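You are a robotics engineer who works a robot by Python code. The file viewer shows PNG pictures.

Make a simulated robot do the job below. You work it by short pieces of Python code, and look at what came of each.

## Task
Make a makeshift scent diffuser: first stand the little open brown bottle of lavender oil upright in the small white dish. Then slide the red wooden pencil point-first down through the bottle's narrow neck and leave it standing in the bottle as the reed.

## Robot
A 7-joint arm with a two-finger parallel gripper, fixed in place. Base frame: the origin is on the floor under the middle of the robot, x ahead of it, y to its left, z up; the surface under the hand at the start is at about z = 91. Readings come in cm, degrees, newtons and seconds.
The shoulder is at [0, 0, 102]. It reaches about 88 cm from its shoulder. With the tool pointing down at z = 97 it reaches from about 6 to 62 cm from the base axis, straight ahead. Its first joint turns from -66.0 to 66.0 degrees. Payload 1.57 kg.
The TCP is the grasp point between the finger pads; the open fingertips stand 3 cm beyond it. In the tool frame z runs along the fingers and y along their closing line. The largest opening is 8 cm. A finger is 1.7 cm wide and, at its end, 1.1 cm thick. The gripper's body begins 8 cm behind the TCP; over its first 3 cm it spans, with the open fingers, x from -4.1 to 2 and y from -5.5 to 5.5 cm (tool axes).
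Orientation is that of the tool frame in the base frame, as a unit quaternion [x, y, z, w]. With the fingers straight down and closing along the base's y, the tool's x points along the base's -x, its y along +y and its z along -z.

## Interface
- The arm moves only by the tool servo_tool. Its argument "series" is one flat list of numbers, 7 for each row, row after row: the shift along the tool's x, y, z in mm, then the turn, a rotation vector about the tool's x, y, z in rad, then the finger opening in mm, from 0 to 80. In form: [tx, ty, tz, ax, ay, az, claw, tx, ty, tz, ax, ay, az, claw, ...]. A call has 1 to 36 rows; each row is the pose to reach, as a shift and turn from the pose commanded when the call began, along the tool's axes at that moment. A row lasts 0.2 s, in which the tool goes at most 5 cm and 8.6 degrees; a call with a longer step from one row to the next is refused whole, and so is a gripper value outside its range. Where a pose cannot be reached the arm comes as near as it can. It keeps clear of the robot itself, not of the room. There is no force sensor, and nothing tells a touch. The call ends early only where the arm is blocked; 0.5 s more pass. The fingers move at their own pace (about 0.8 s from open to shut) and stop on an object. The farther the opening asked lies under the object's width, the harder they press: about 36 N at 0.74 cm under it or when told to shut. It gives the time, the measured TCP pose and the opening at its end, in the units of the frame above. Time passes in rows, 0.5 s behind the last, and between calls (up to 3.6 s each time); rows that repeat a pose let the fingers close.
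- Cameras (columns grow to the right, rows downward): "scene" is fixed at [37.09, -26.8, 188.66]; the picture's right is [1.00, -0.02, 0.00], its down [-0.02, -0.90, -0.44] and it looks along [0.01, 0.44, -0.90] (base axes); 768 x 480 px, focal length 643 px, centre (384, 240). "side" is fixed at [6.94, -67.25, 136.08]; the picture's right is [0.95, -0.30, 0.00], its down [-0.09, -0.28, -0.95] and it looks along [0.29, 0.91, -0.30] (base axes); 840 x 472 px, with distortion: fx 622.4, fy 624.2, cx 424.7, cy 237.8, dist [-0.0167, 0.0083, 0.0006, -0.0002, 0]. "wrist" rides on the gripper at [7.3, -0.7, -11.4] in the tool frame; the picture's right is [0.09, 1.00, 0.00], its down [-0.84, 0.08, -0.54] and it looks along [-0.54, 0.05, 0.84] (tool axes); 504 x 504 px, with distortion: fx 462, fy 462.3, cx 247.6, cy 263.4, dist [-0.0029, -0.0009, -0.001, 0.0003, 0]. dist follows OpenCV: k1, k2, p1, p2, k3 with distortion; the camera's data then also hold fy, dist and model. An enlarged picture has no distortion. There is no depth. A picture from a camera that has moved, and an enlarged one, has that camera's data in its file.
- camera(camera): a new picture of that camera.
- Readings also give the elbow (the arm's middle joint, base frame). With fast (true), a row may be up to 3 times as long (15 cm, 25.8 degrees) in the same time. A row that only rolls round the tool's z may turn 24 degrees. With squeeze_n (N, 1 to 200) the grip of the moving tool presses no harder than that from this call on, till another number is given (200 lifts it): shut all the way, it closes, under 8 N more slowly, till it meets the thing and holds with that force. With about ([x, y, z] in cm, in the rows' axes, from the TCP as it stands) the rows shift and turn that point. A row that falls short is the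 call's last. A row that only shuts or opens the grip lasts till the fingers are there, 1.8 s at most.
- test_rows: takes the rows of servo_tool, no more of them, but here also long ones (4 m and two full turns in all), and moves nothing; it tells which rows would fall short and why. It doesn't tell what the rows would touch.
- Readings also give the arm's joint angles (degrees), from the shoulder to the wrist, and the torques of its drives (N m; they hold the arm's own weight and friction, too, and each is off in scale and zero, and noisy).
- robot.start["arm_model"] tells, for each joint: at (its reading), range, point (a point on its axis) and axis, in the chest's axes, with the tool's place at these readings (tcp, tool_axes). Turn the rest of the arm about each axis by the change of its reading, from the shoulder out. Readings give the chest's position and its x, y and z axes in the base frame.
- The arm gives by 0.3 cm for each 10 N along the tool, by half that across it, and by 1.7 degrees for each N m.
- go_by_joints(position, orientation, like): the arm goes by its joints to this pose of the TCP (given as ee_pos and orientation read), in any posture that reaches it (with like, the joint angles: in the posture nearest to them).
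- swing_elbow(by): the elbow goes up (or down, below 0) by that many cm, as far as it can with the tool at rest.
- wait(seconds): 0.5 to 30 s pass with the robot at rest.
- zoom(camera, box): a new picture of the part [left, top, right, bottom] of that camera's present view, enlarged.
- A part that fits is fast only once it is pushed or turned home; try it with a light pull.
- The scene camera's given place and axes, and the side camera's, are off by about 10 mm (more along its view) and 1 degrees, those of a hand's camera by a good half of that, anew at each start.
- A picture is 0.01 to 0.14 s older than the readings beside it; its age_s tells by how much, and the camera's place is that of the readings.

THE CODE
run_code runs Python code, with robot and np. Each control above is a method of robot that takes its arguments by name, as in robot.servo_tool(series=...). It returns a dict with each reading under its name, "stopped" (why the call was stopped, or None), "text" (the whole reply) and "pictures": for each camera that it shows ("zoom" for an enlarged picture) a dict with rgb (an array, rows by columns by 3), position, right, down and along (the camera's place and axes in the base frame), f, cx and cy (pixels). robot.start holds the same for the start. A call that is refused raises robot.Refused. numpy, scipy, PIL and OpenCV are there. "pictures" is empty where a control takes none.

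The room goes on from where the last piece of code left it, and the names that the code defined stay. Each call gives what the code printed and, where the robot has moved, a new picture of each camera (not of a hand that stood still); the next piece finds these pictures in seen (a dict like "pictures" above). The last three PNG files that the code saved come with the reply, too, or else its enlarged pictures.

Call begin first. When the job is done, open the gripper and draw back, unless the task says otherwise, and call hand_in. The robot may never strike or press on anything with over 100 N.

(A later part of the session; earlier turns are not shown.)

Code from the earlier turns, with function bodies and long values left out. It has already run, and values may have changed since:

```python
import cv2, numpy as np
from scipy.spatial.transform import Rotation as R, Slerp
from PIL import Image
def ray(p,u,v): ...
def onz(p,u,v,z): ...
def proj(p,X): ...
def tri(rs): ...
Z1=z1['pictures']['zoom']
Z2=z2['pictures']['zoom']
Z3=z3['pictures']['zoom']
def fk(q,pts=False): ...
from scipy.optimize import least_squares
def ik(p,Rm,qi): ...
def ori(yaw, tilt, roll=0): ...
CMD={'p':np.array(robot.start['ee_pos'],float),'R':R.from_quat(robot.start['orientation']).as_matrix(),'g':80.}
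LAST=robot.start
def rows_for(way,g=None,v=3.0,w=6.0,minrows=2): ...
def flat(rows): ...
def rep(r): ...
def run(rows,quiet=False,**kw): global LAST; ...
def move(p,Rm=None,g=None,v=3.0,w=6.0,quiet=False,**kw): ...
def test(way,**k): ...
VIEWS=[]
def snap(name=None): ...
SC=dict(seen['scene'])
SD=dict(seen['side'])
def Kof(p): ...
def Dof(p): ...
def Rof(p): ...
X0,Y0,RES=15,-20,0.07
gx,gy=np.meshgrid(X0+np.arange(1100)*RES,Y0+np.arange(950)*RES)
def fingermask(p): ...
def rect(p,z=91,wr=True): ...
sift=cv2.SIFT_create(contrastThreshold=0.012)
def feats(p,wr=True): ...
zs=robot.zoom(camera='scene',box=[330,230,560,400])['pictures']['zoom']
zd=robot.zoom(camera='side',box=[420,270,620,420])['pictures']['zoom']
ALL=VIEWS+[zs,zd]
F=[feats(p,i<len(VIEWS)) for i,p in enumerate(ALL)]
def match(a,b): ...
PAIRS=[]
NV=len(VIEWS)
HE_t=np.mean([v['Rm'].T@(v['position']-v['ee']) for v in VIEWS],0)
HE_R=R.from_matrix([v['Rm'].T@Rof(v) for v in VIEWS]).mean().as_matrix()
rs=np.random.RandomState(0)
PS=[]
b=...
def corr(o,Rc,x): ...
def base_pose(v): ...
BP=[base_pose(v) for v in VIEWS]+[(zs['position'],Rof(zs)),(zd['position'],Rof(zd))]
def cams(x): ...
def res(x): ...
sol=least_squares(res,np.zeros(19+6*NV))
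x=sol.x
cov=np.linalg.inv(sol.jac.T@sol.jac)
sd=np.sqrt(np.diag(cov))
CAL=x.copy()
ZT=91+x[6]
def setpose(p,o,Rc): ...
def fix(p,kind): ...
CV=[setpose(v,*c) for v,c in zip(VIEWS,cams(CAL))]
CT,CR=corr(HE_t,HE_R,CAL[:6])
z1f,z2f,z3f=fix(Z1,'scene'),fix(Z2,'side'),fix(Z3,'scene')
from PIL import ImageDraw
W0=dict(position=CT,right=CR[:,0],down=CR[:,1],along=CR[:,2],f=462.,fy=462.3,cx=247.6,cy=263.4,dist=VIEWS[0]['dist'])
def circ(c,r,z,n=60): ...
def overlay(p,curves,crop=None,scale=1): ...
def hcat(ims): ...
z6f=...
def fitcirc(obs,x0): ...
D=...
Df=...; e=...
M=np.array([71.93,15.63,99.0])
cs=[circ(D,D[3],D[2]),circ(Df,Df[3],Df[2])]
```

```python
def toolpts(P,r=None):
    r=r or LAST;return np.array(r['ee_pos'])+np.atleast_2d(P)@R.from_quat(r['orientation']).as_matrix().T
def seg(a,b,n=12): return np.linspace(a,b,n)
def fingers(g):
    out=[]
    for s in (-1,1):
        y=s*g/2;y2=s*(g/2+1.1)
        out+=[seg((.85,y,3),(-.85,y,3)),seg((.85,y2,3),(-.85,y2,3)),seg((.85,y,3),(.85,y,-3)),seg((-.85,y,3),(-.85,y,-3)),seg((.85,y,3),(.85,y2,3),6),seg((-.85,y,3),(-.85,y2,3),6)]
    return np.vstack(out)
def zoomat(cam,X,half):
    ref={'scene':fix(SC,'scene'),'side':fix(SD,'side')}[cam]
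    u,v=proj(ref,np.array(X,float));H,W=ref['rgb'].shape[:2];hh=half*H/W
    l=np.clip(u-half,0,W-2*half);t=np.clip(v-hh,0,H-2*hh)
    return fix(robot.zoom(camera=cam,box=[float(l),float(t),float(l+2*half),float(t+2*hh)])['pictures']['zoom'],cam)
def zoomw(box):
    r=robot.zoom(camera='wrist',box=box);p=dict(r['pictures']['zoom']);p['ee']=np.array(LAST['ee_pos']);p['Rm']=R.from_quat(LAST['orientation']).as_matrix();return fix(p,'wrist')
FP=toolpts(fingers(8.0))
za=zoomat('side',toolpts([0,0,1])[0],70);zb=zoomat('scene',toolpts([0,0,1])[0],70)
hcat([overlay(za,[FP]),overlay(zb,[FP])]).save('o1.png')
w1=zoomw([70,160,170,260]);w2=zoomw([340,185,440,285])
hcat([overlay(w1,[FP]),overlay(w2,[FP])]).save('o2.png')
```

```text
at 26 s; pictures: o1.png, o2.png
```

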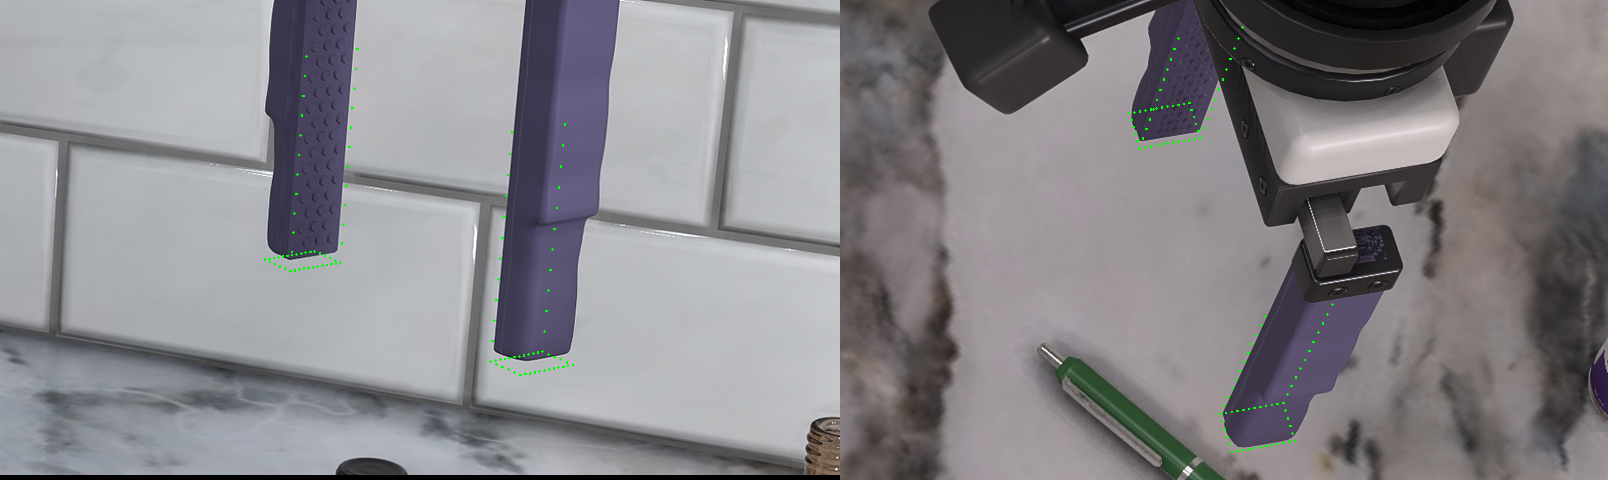

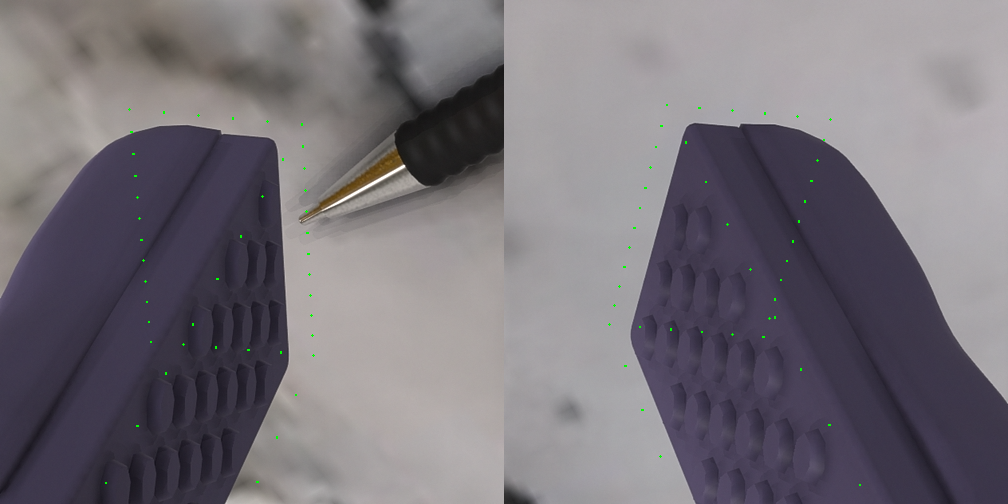

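```python
TIPZ=2.7
RB=ori(12,35);zt=RB[:,2]
cross=np.array([M[0],M[1],ZT+3.85])
GB=cross-1.55*zt;print(GB)
pre=GB-7*zt
# check the later carry path
q=np.array([-12,53,14,32,0,45,0.])
way=[(GB,12),(GB+[0,0,8],12),(np.array([52,11,104.]),-35),(np.array([26.6,2.5,104.]),-75),(np.array([26.6,2.5,97.]),-75)]
for (pa,ya),(pb,yb) in zip(way[:-1],way[1:]):
    for s in np.linspace(0,1,5)[1:]:
        q,e=ik(pa+(pb-pa)*s,ori(ya+(yb-ya)*s,35),q);print(q.round(),round(e,2))
test([(pre,RB),(GB,RB)])
move(pre,RB)
v=fix(snap('pre'),'wrist')
cs=[circ(M,0.92,99.0),circ(M,0.6,99.0),circ(M,1.62,ZT+0.3),circ(M,1.62,ZT+4.4)]
overlay(v,cs,scale=2).save('o1.png')
```

```text
[71.06  15.445 96.275]
[-12.  46.  18.  39.  -0.  42.   0.] 0.0
[-12.  46.  17.  38.  -0.  45.   0.] 0.0
[-12.  46.  15.  36.  -0.  48.   0.] 0.0
[-12.  47.  12.  34.  -0.  51.   0.] 0.0
[-15.  32.  22.  48. -12.  44.  21.] 0.0
[-18.  22.  29.  57. -24.  43.  43.] 0.0
[-21.  14.  35.  63. -33.  47.  62.] 0.0
[-24.   8.  39.  67. -38.  53.  78.] 0.0
[-26.  -2.  43.  76. -40.  58.  91.] 0.0
[-28. -10.  45.  84. -40.  63. 102.] 0.0
[-30. -18.  47.  92. -38.  68. 112.] 0.0
[-32. -26.  48. 100. -35.  74. 122.] 0.0
[-32. -26.  50. 100. -35.  71. 123.] 0.0
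[-32. -25.  52. 101. -36.  69. 125.] 0.0
[-32. -25.  54. 102. -37.  66. 127.] 0.0
[-32. -24.  56. 102. -38.  64. 129.] 0.0
every row is in reach
pos [67.28, 14.64, 102.01] err [0.147 0.03  0.001] rot err [ 0.018 -0.009  0.168] grip 8.01 stop None 
   q [-12.4, 39.5, 9.4, 58.9, -0.5, 37.2, 0.7] tq [-0.58, -16.22, -7.39, -4.85, -0.1, -0.59, 0.03]
at 28 s; pictures: scene, wrist, side, o1.png
```

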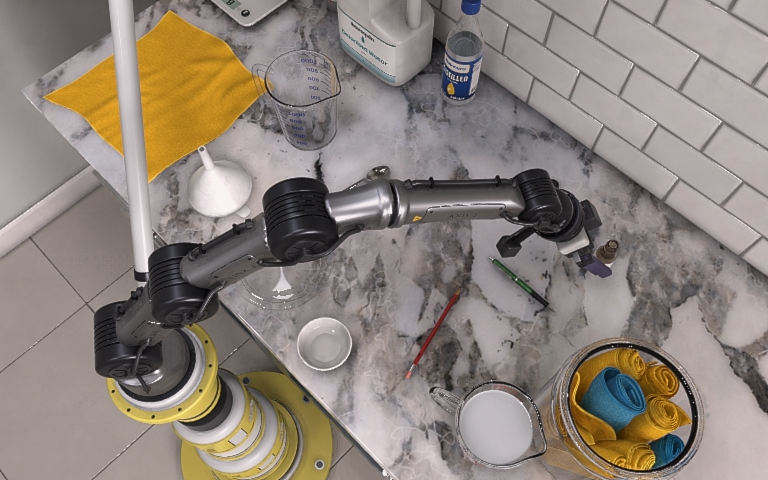

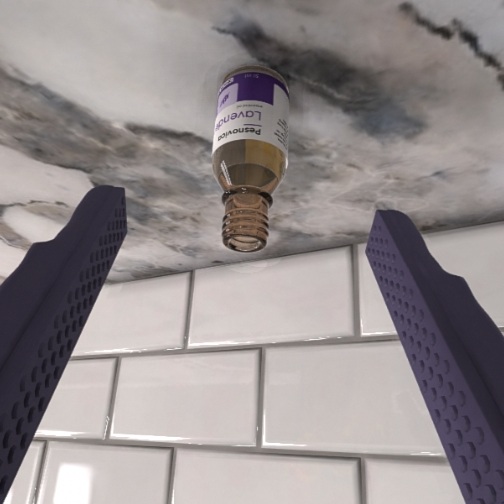

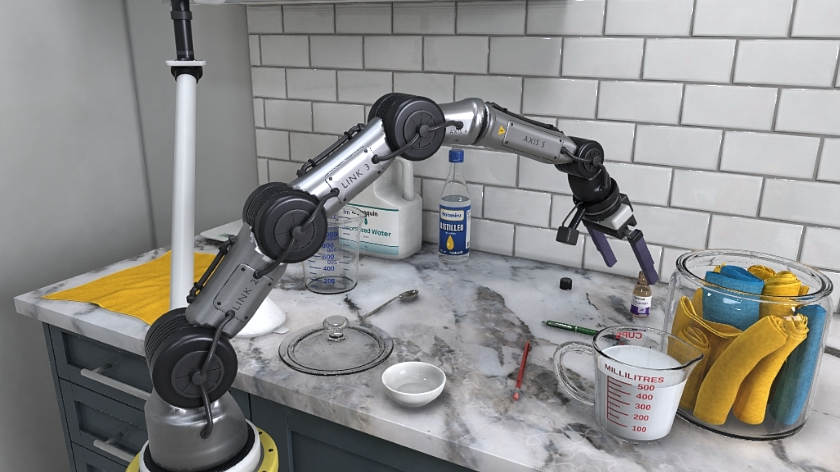

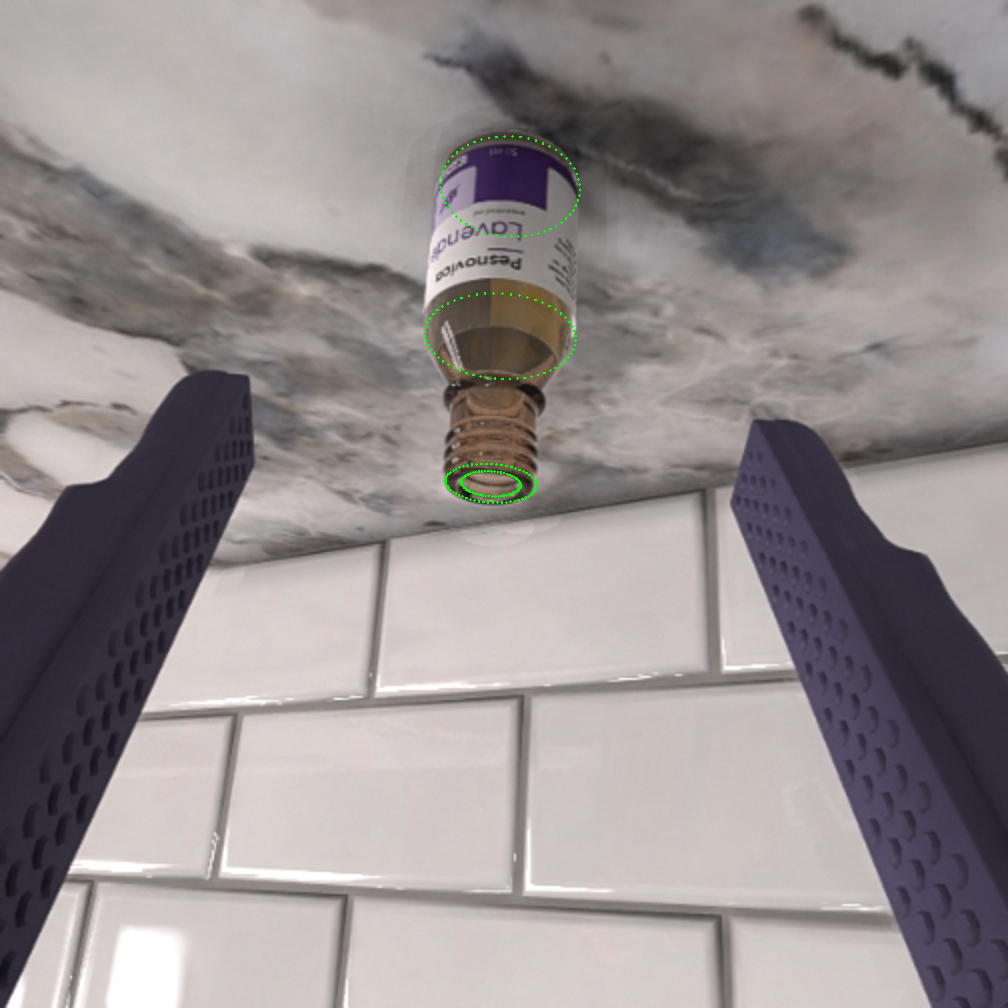

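```python
CMD['p']=CMD['p']+np.array([0.08,0.09,-0.02])
move(GB,RB,g=60,v=1.2)
run([(GB,RB,42.)]*3)
v=fix(snap('at'),'wrist')
za=zoomat('side',cross,60)
hcat([overlay(v,cs+[toolpts(fingers(4.2))],scale=1.5),overlay(za,[cross])]).save('o1.png')
```

```text
pos [71.02, 15.46, 96.36] err [-0.04   0.015  0.085] rot err [ 0.018 -0.009  0.168] grip 5.98 stop None 
   q [-12.4, 50.6, 8.2, 49.7, -0.5, 36.5, 0.6] tq [-0.44, -16.66, -7.63, -5.21, -0.03, -0.61, 0.03]
pos [71.03, 15.46, 96.35] err [-0.03   0.015  0.075] rot err [ 0.018 -0.009  0.168] grip 4.22 stop None 
   q [-12.4, 50.6, 8.2, 49.7, -0.5, 36.5, 0.6] tq [-0.37, -17.32, -7.7, -4.97, -0.02, -0.51, -0.03]
at 31 s; pictures: scene, wrist, side, o1.png
```

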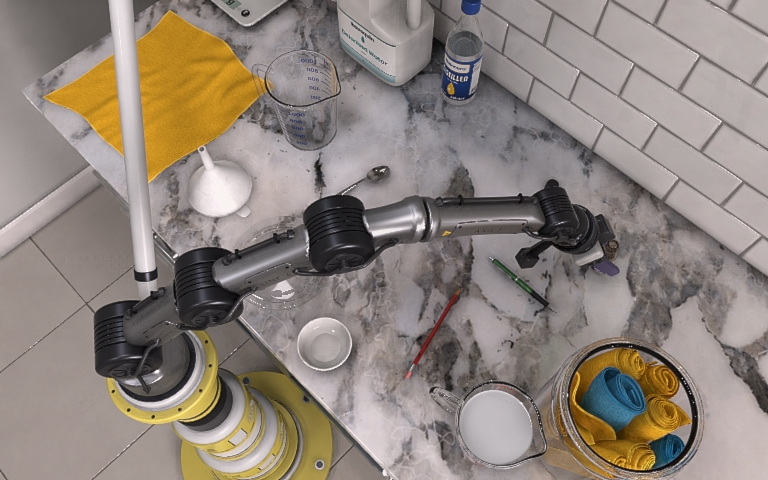

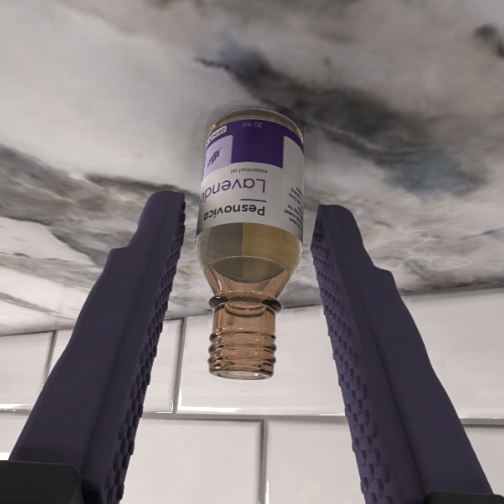

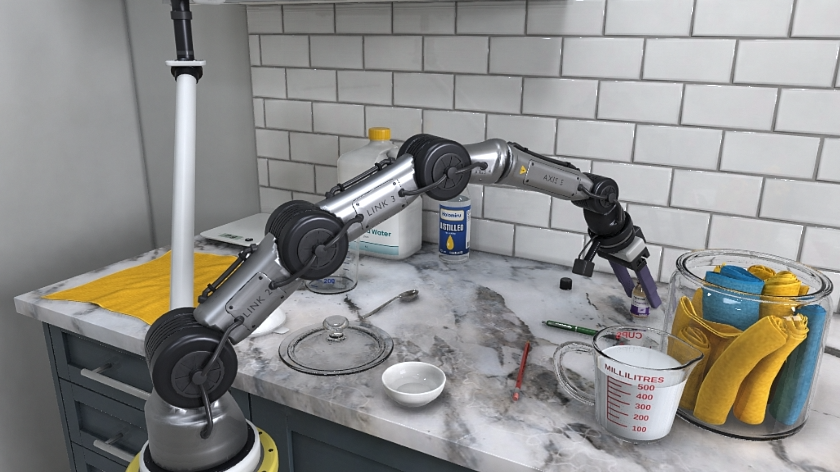

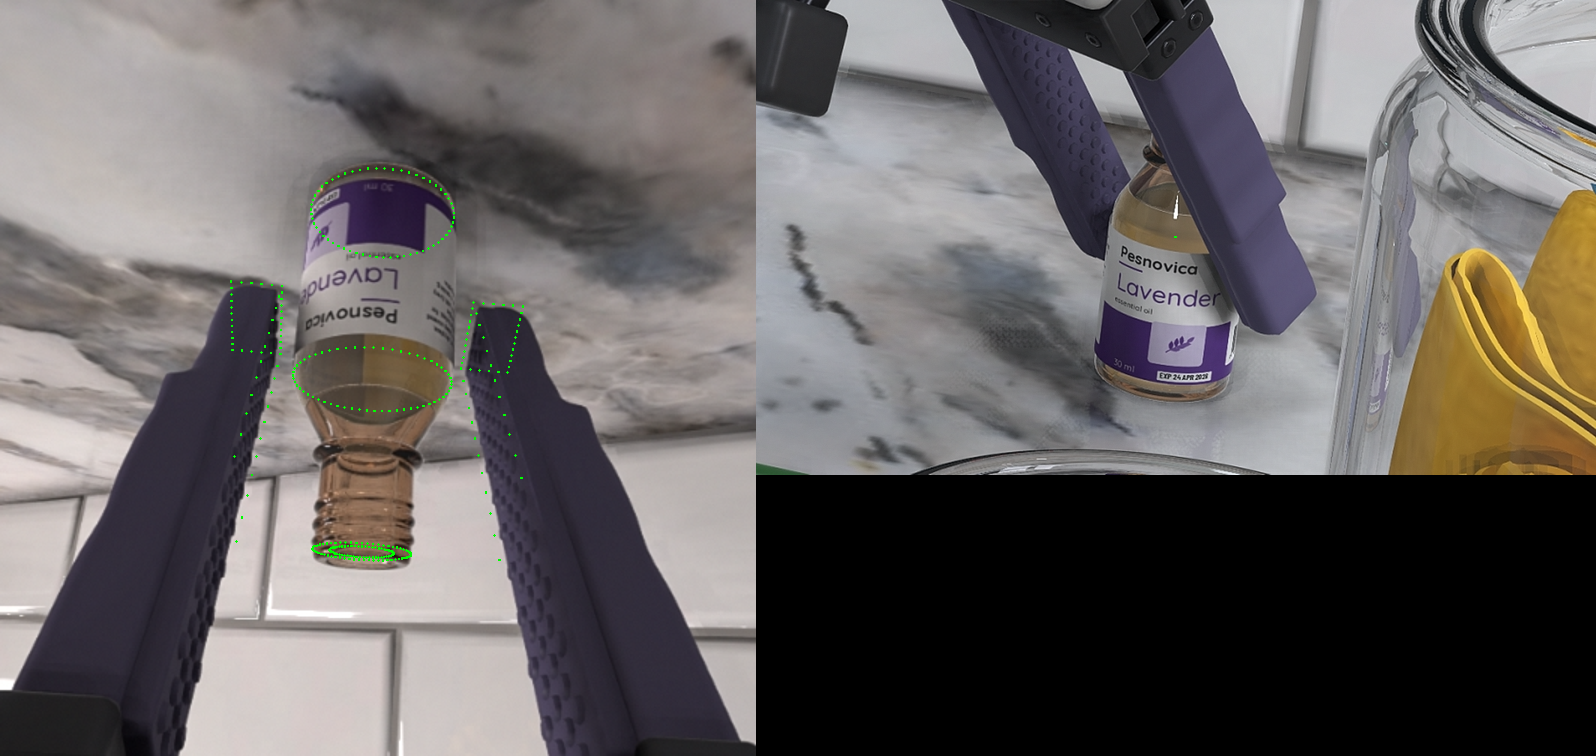

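```python
run([(GB,RB,0.)]*5,squeeze_n=20)
vg=snap('grasped');GRASP_R=LAST
move(GB+[0,0,3],RB,v=0.8)
vl=snap('lifted')
za=zoomat('side',cross+[0,0,2],60)
hcat([Image.fromarray(vg['rgb']),Image.fromarray(vl['rgb']),Image.fromarray(za['rgb'])]).save('o1.png')
```

```text
pos [71.03, 15.46, 96.34] err [-0.03   0.015  0.065] rot err [ 0.018 -0.009  0.168] grip 3.09 stop None 
   q [-12.4, 50.6, 8.2, 49.7, -0.5, 36.5, 0.6] tq [-0.24, -17.21, -7.76, -5.01, -0.01, -0.5, -0.01]
pos [71.02, 15.4, 99.26] err [-0.04  -0.045 -0.015] rot err [-0.045 -0.125  0.021] grip 2.27 stop None 
   q [-12.4, 50.0, 6.3, 47.9, -0.4, 40.7, 0.6] tq [-0.24, -17.18, -7.83, -5.29, 0.04, -0.59, -0.01]
at 35 s; pictures: scene, wrist, side, o1.png
```

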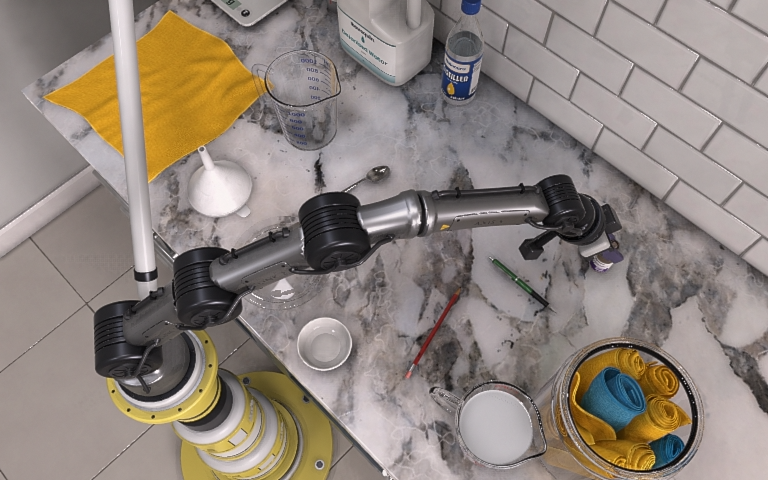

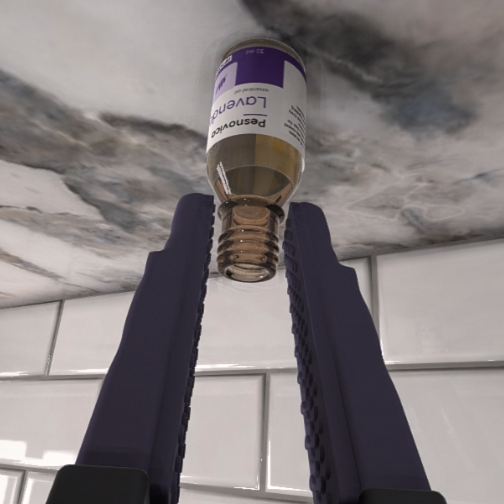

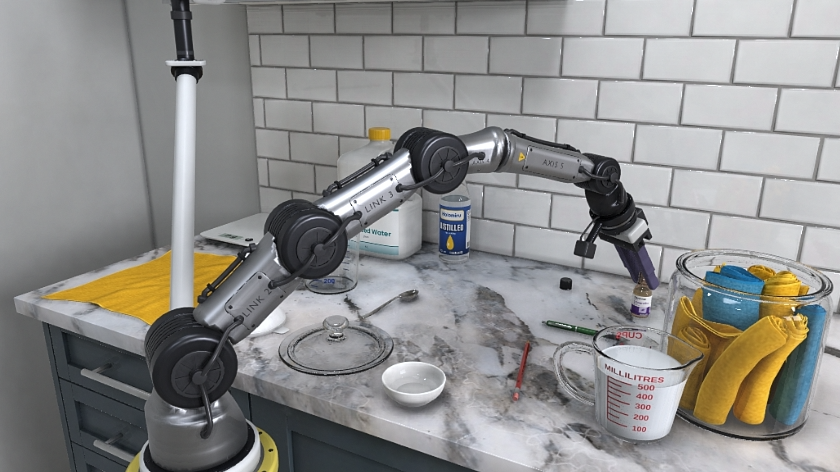

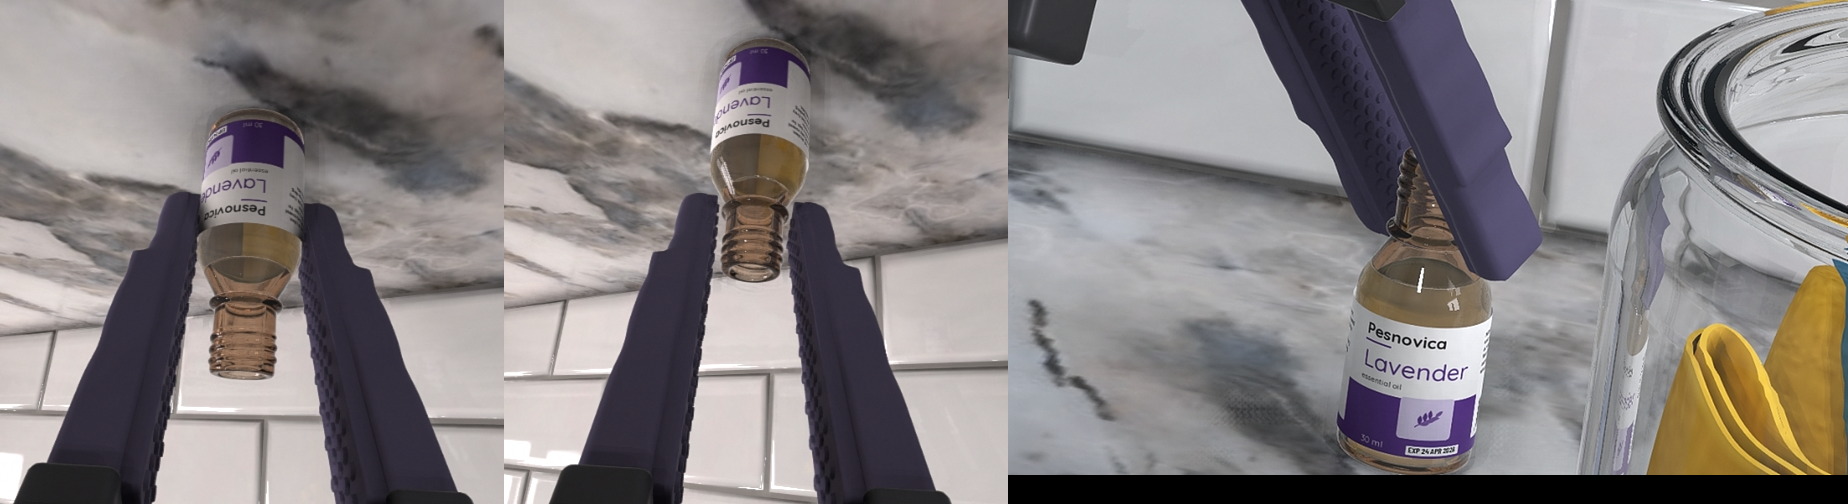

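```python
print(GRASP_R['text']);print(LAST['text'])
w1=zoomw([170,130,330,290])
za=zoomat('side',cross+[0,0,0.5],70)
zb=zoomat('scene',cross+[0,0,0.5],64)
hcat([overlay(w1,cs+[toolpts(fingers(2.27))],scale=1.5),overlay(fix(vl,'wrist'),cs,(150,0,350,300),2.5)]).save('o1.png')
hcat([overlay(za,cs,(250,0,600,475),1.6),overlay(zb,cs,(200,60,560,420),2)]).save('o2.png')
```

```text
clock: 32.9
ee_pos: [71.03, 15.46, 96.34]
orientation: [-0.101, 0.948, 0.032, 0.299]
grip_width: 3.09
joint angles: [-12.4, 50.6, 8.2, 49.7, -0.5, 36.5, 0.6]
joint torques: [-0.24, -17.21, -7.76, -5.01, -0.01, -0.5, -0.01]
elbow: [30.76, 6.98, 120.79]
joints allow a turn about the tool's z of: [170.0, -170.0]
chest position: [-0.07, 0.05, 101.97]
chest axes: [[1.0, 0.0, 0.0], [0.0, 1.0, 0.0], [0.0, 0.0, 1.0]]
clock: 34.7
ee_pos: [71.02, 15.4, 99.26]
orientation: [-0.1, 0.948, 0.031, 0.3]
grip_width: 2.27
joint angles: [-12.4, 50.0, 6.3, 47.9, -0.4, 40.7, 0.6]
joint torques: [-0.24, -17.18, -7.83, -5.29, 0.04, -0.59, -0.01]
elbow: [30.36, 6.67, 121.71]
joints allow a turn about the tool's z of: [170.0, -170.0]
chest position: [-0.07, 0.05, 101.97]
chest axes: [[1.0, 0.0, 0.0], [0.0, 1.0, 0.0], [0.0, 0.0, 1.0]]
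at 35 s; pictures: o1.png, o2.png
```

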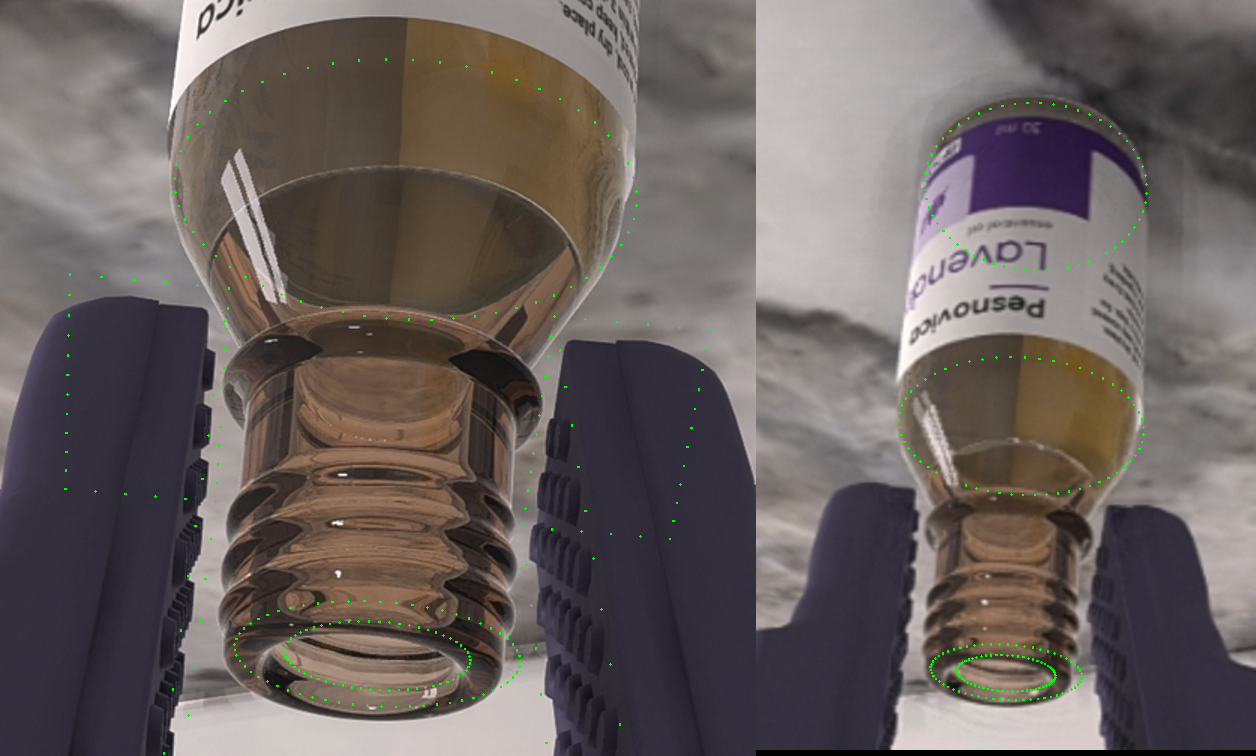

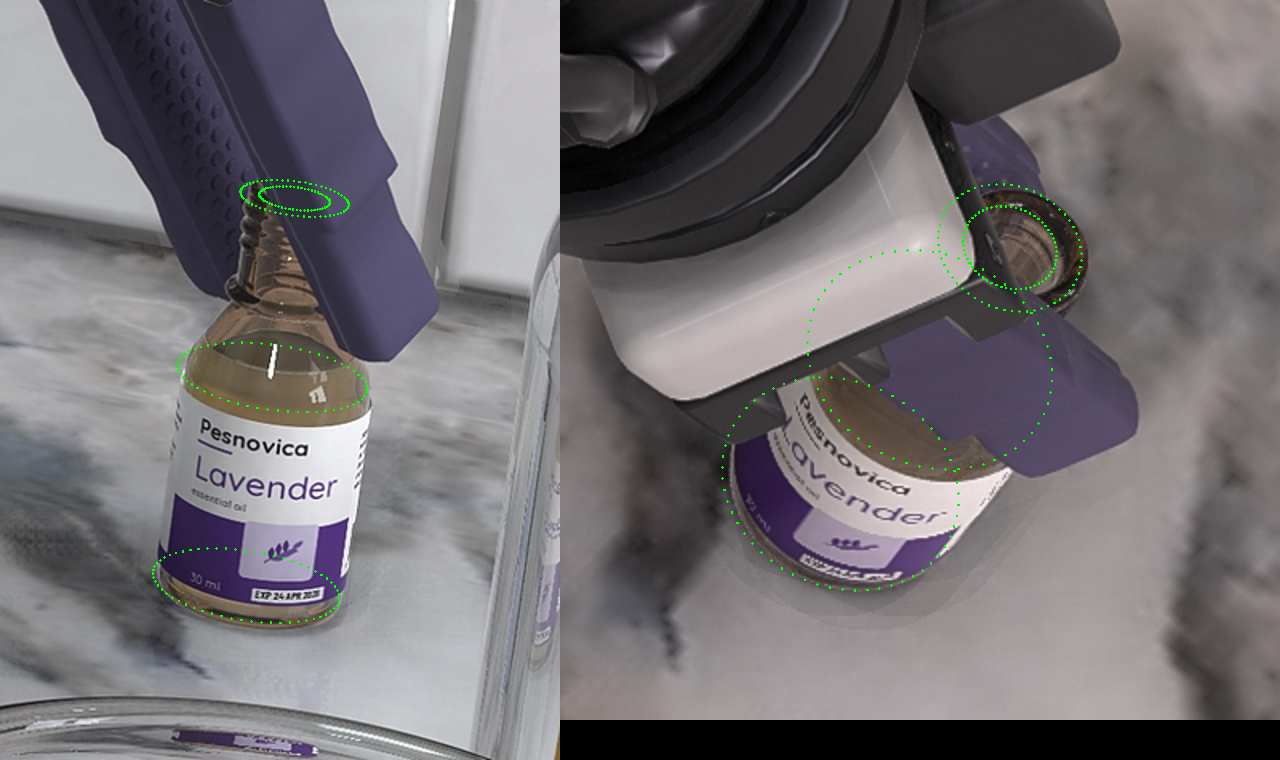

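```python
r=robot.wait(seconds=1.0);LAST=r;rep(r)
r=robot.wait(seconds=1.0);LAST=r;rep(r)
v1=snap('w')
run([(CMD['p'],RB,45.)]*3)
v2=snap('open')
hcat([Image.fromarray(v1['rgb']),Image.fromarray(v2['rgb'])]).save('o1.png')
```

```text
pos [71.02, 15.4, 99.26] err [-0.04  -0.045 -0.015] rot err [-0.045 -0.125  0.021] grip 2.27 stop None 
   q [-12.4, 50.1, 6.3, 47.9, -0.4, 40.7, 0.6] tq [-0.25, -17.32, -7.97, -5.13, -0.02, -0.57, -0.02]
pos [71.02, 15.4, 99.26] err [-0.04  -0.045 -0.015] rot err [-0.045 -0.125  0.021] grip 2.27 stop None 
   q [-12.4, 50.1, 6.3, 47.9, -0.4, 40.7, 0.6] tq [-0.23, -17.37, -7.84, -5.19, -0.02, -0.54, -0.01]
pos [71.03, 15.4, 99.26] err [-0.03  -0.045 -0.015] rot err [-0.045 -0.125  0.021] grip 4.49 stop None 
   q [-12.4, 50.1, 6.3, 47.9, -0.4, 40.7, 0.6] tq [-0.24, -17.06, -7.77, -5.14, 0.0, -0.51, -0.01]
at 38 s; pictures: scene, wrist, side, o1.png
```

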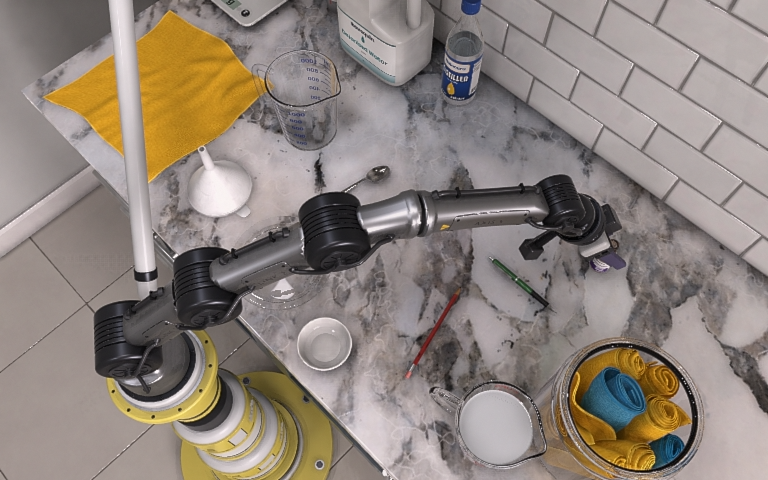

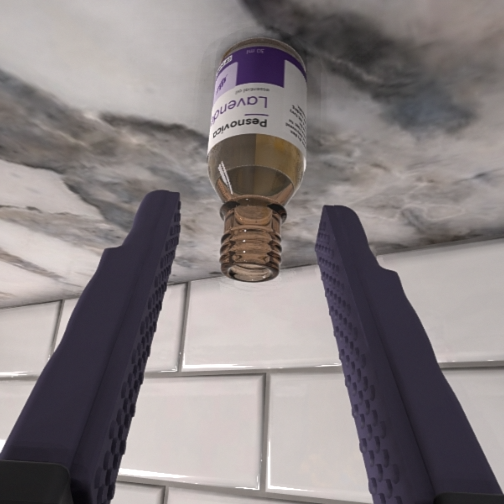

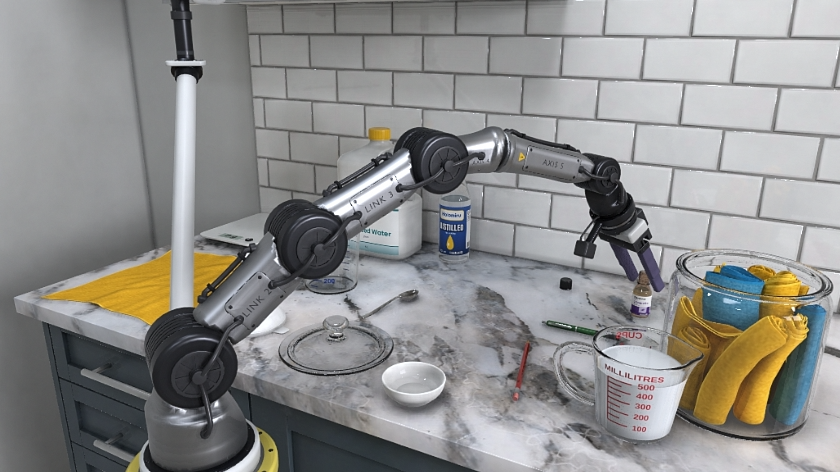

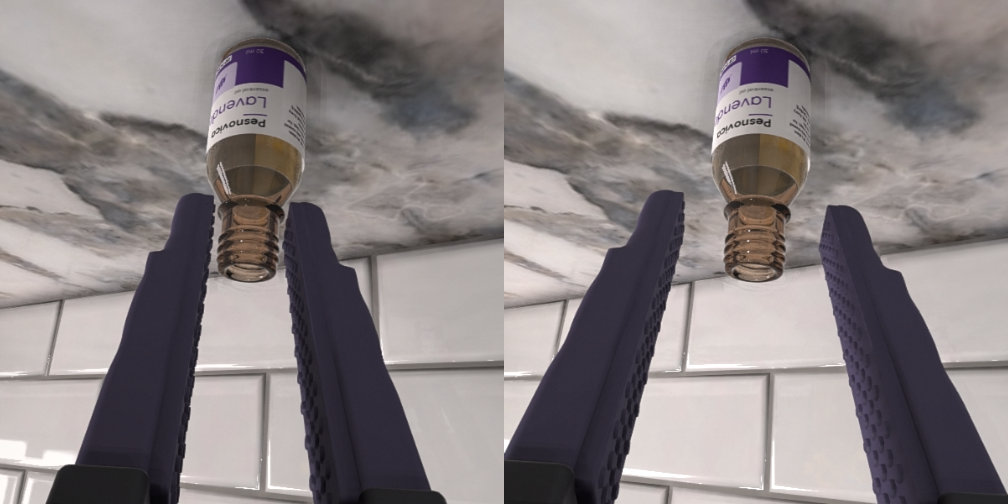

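```python
cross=np.array([M[0]+0.05,M[1],ZT+3.0])
GB=cross-1.2*zt;print(GB)
move(GB,RB,g=45,v=1.0)
v0=snap('at2')
run([(GB,RB,0.)]*8,squeeze_n=200)
v1=snap('g2');GRASP_R=LAST
move(GB+[0,0,0.6],RB,v=0.25)
v2=snap('l2')
r=robot.wait(seconds=2.0);LAST=r;rep(r)
v3=snap('l3')
hcat([Image.fromarray(v['rgb']).crop((150,80,350,450)).resize((400,740),Image.BICUBIC) for v in (v0,v1,v2,v3)]).save('o1.png')
za=zoomat('side',cross,70);Image.fromarray(za['rgb']).save('o2.png')
```

```text
[71.307 15.487 95.138]
pos [71.31, 15.47, 95.13] err [ 0.003 -0.017 -0.008] rot err [-0.045 -0.125  0.021] grip 4.49 stop None 
   q [-12.4, 51.6, 8.7, 49.2, -0.5, 35.4, 0.7] tq [-0.25, -17.11, -8.0, -5.33, 0.0, -0.48, -0.03]
pos [71.32, 15.61, 95.09] err [ 0.013  0.123 -0.048] rot err [-0.045 -0.125  0.021] grip 3.04 stop None 
   q [-12.4, 51.5, 8.7, 49.2, -0.5, 35.5, 0.7] tq [-0.24, -16.78, -7.41, -4.63, -0.02, -0.39, -0.01]
pos [71.35, 15.52, 95.75] err [0.043 0.033 0.012] rot err [-0.045 -0.125  0.021] grip 3.04 stop None 
   q [-12.4, 51.3, 8.4, 49.0, -0.5, 36.3, 0.7] tq [-0.2, -17.65, -8.27, -5.09, 0.0, -0.49, -0.01]
pos [71.35, 15.52, 95.73] err [ 0.043  0.033 -0.008] rot err [-0.045 -0.125  0.021] grip 3.04 stop None 
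   q [-12.4, 51.3, 8.4, 49.1, -0.5, 36.2, 0.7] tq [-0.29, -17.7, -7.96, -5.16, 0.0, -0.58, -0.01]
at 45 s; pictures: scene, wrist, side, o1.png, o2.png
```

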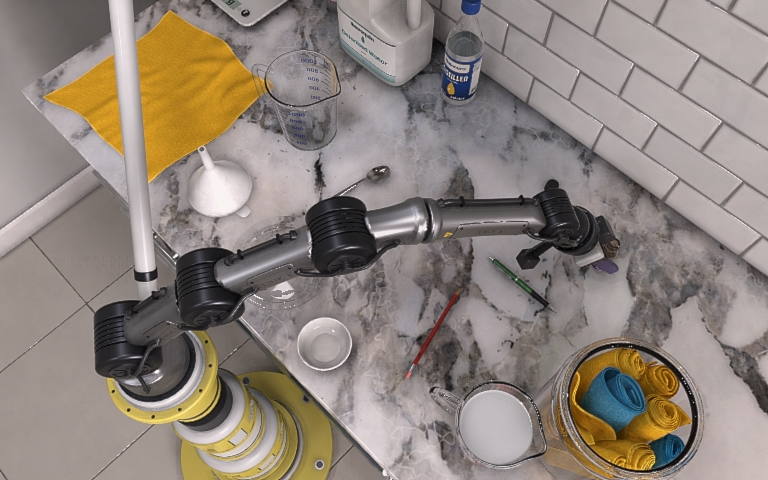

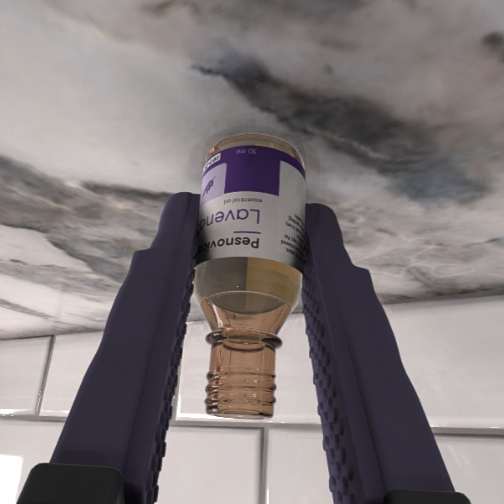

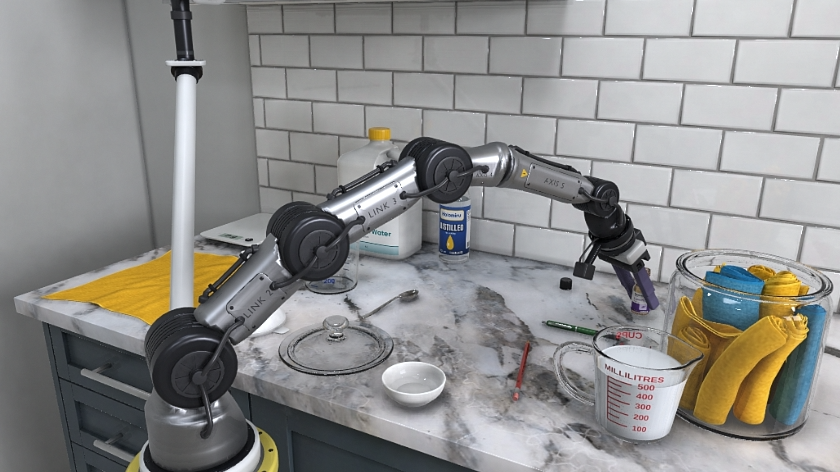

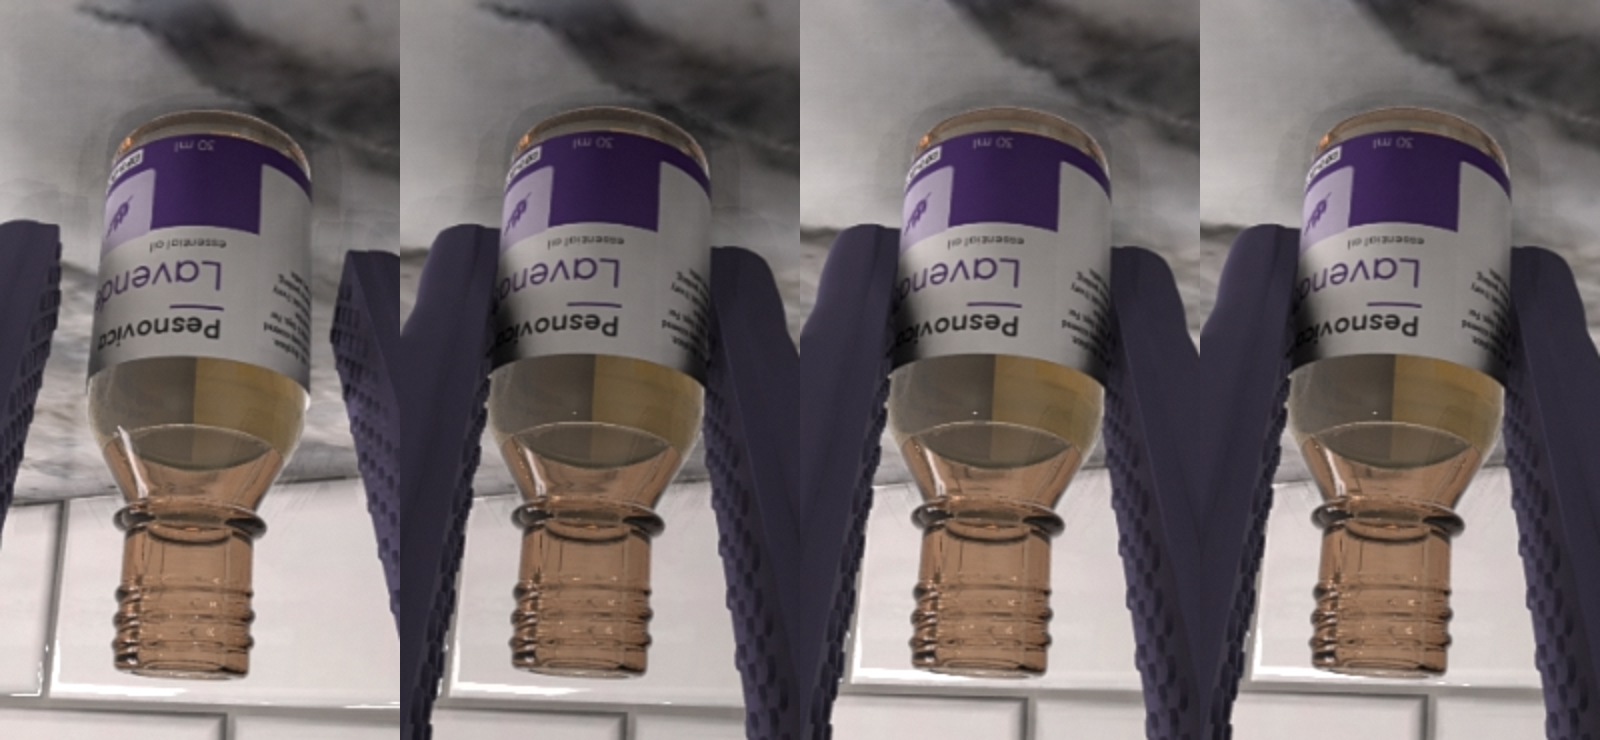

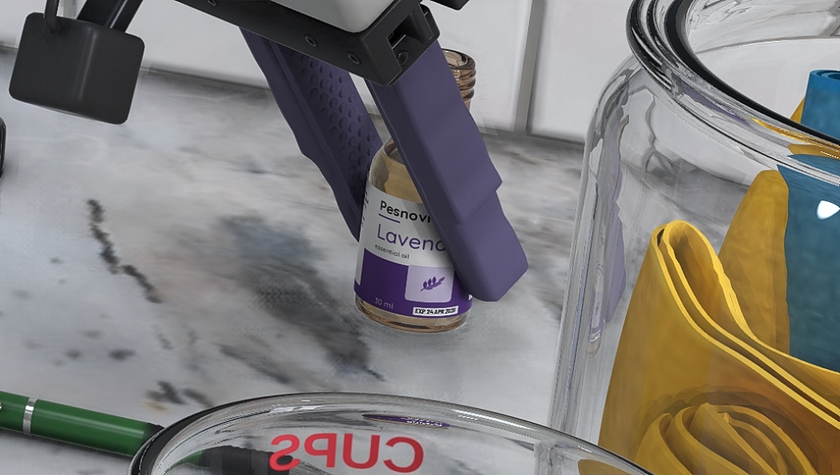

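```python
BASE_T=R.from_quat(GRASP_R['orientation']).as_matrix().T@(np.array([M[0]+0.05,M[1]+0.05,ZT])-np.array(GRASP_R['ee_pos']));print('base in tool',BASE_T)
REF=cv2.cvtColor(v3['rgb'],cv2.COLOR_RGB2GRAY)
def slip():
    v=snap();g=cv2.cvtColor(v['rgb'],cv2.COLOR_RGB2GRAY)
    t=REF[150:255,212:290];m=cv2.matchTemplate(g[100:330,180:320],t,cv2.TM_CCOEFF_NORMED);_,s,_,l=cv2.minMaxLoc(m)
    d=(l[0]+180-212,l[1]+100-150);print('slip px',d,round(s,2));return max(abs(d[0]),abs(d[1]))
move(GB+[0,0,2],RB,v=0.5);assert slip()<3
move(GB+[0,0,4.5],RB,v=0.7);assert slip()<3
move([52,11,GB[2]+4.5],ori(-35,35),v=1.4,w=3.5);assert slip()<3
```

```text
base in tool [ 1.723 -0.064  3.598]
pos [71.29, 15.45, 97.13] err [-0.017 -0.037 -0.008] rot err [-0.169  0.006 -0.021] grip 3.04 stop None 
   q [-12.4, 51.0, 7.5, 48.3, -0.5, 38.2, 0.6] tq [-0.29, -17.59, -8.17, -5.39, 0.0, -0.53, -0.01]
slip px (0, 0) 1.0
pos [71.14, 15.54, 99.67] err [-0.167  0.053  0.032] rot err [-0.169  0.006 -0.021] grip 3.04 stop None 
   q [-12.4, 50.8, 5.8, 46.5, -0.4, 41.9, 0.6] tq [-0.32, -17.36, -8.24, -5.47, -0.01, -0.5, 0.0]
slip px (0, 0) 0.99
pos [51.97, 11.0, 99.67] err [-0.03   0.     0.032] rot err [-0.     0.07  -0.172] grip 3.04 stop None 
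   q [-23.8, 15.6, 27.0, 80.7, -43.1, 45.8, 86.8] tq [-0.38, -11.18, -6.89, -4.88, -0.46, 0.05, 0.0]
slip px (0, 0) 0.95
at 52 s; pictures: scene, wrist, side
```

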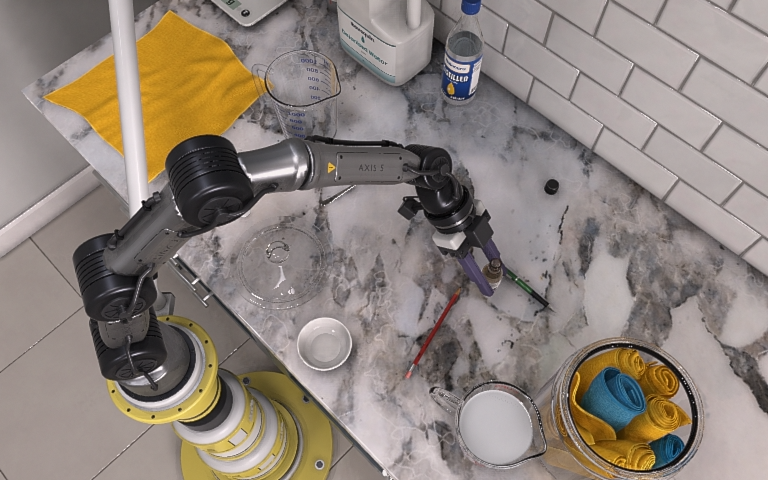

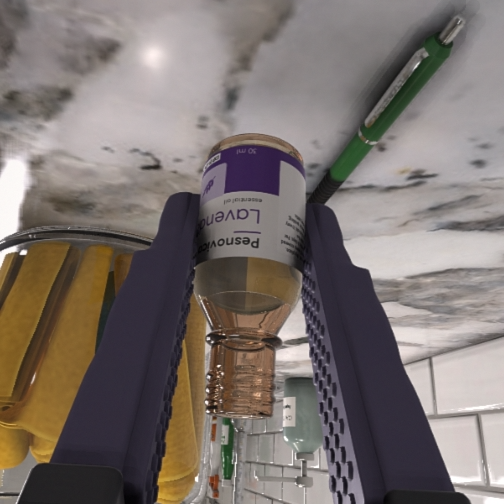

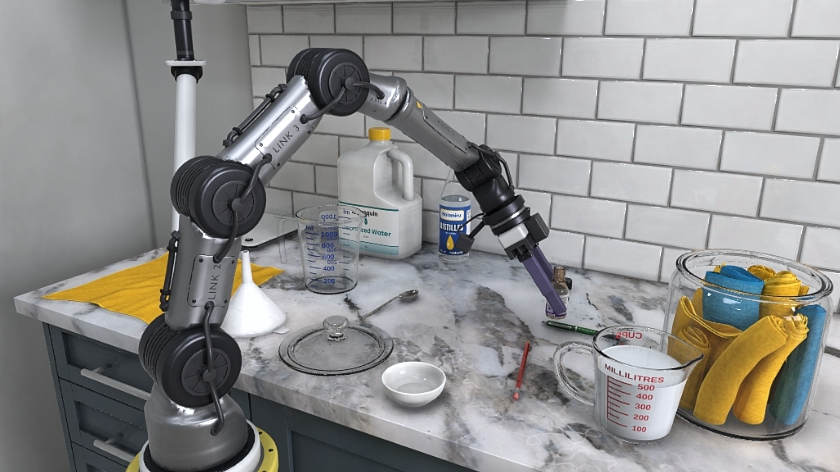

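```python
print('knob',tri([ray(fix(SC,'scene'),278,248),ray(fix(SD,'side'),335,320)]))
DC=np.array([26.87,1.6,91.8])
RD=ori(-82,35)
def tcp_for(base,Rm): return np.array(base)-Rm@BASE_T
hov=tcp_for(DC+[0,0,4.5],RD);print(hov)
test([(hov,RD),(tcp_for(DC,RD),RD)])
move(hov,RD,v=1.4,w=3.5);slip()
def bottle_curves(r=None):
    b=toolpts(BASE_T,r)[0];return [circ(b,1.62,b[2]+0.3),circ(b,.92,b[2]+7.87)]
dish=[circ(D,D[3],D[2]),circ(Df,Df[3],Df[2])]
za=zoomat('side',DC+[0,0,6],90);zb=zoomat('scene',DC+[0,0,5],75)
hcat([overlay(za,dish+bottle_curves()),overlay(zb,dish+bottle_curves())]).save('o1.png')
```

```text
knob (array([19.082, 16.716, 96.535]), [0.045, 0.045])
[ 26.843   2.255 100.236]
every row is in reach
pos [26.85, 2.23, 100.19] err [ 0.007 -0.025 -0.046] rot err [-0.08   0.117  0.21 ] grip 3.04 stop None 
   q [-30.7, -13.3, 36.7, 109.0, -35.1, 67.1, 132.2] tq [-0.52, -5.51, -4.97, -3.45, -0.37, 0.42, 0.02]
slip px (0, 0) 0.94
at 58 s; pictures: scene, wrist, side, o1.png
```

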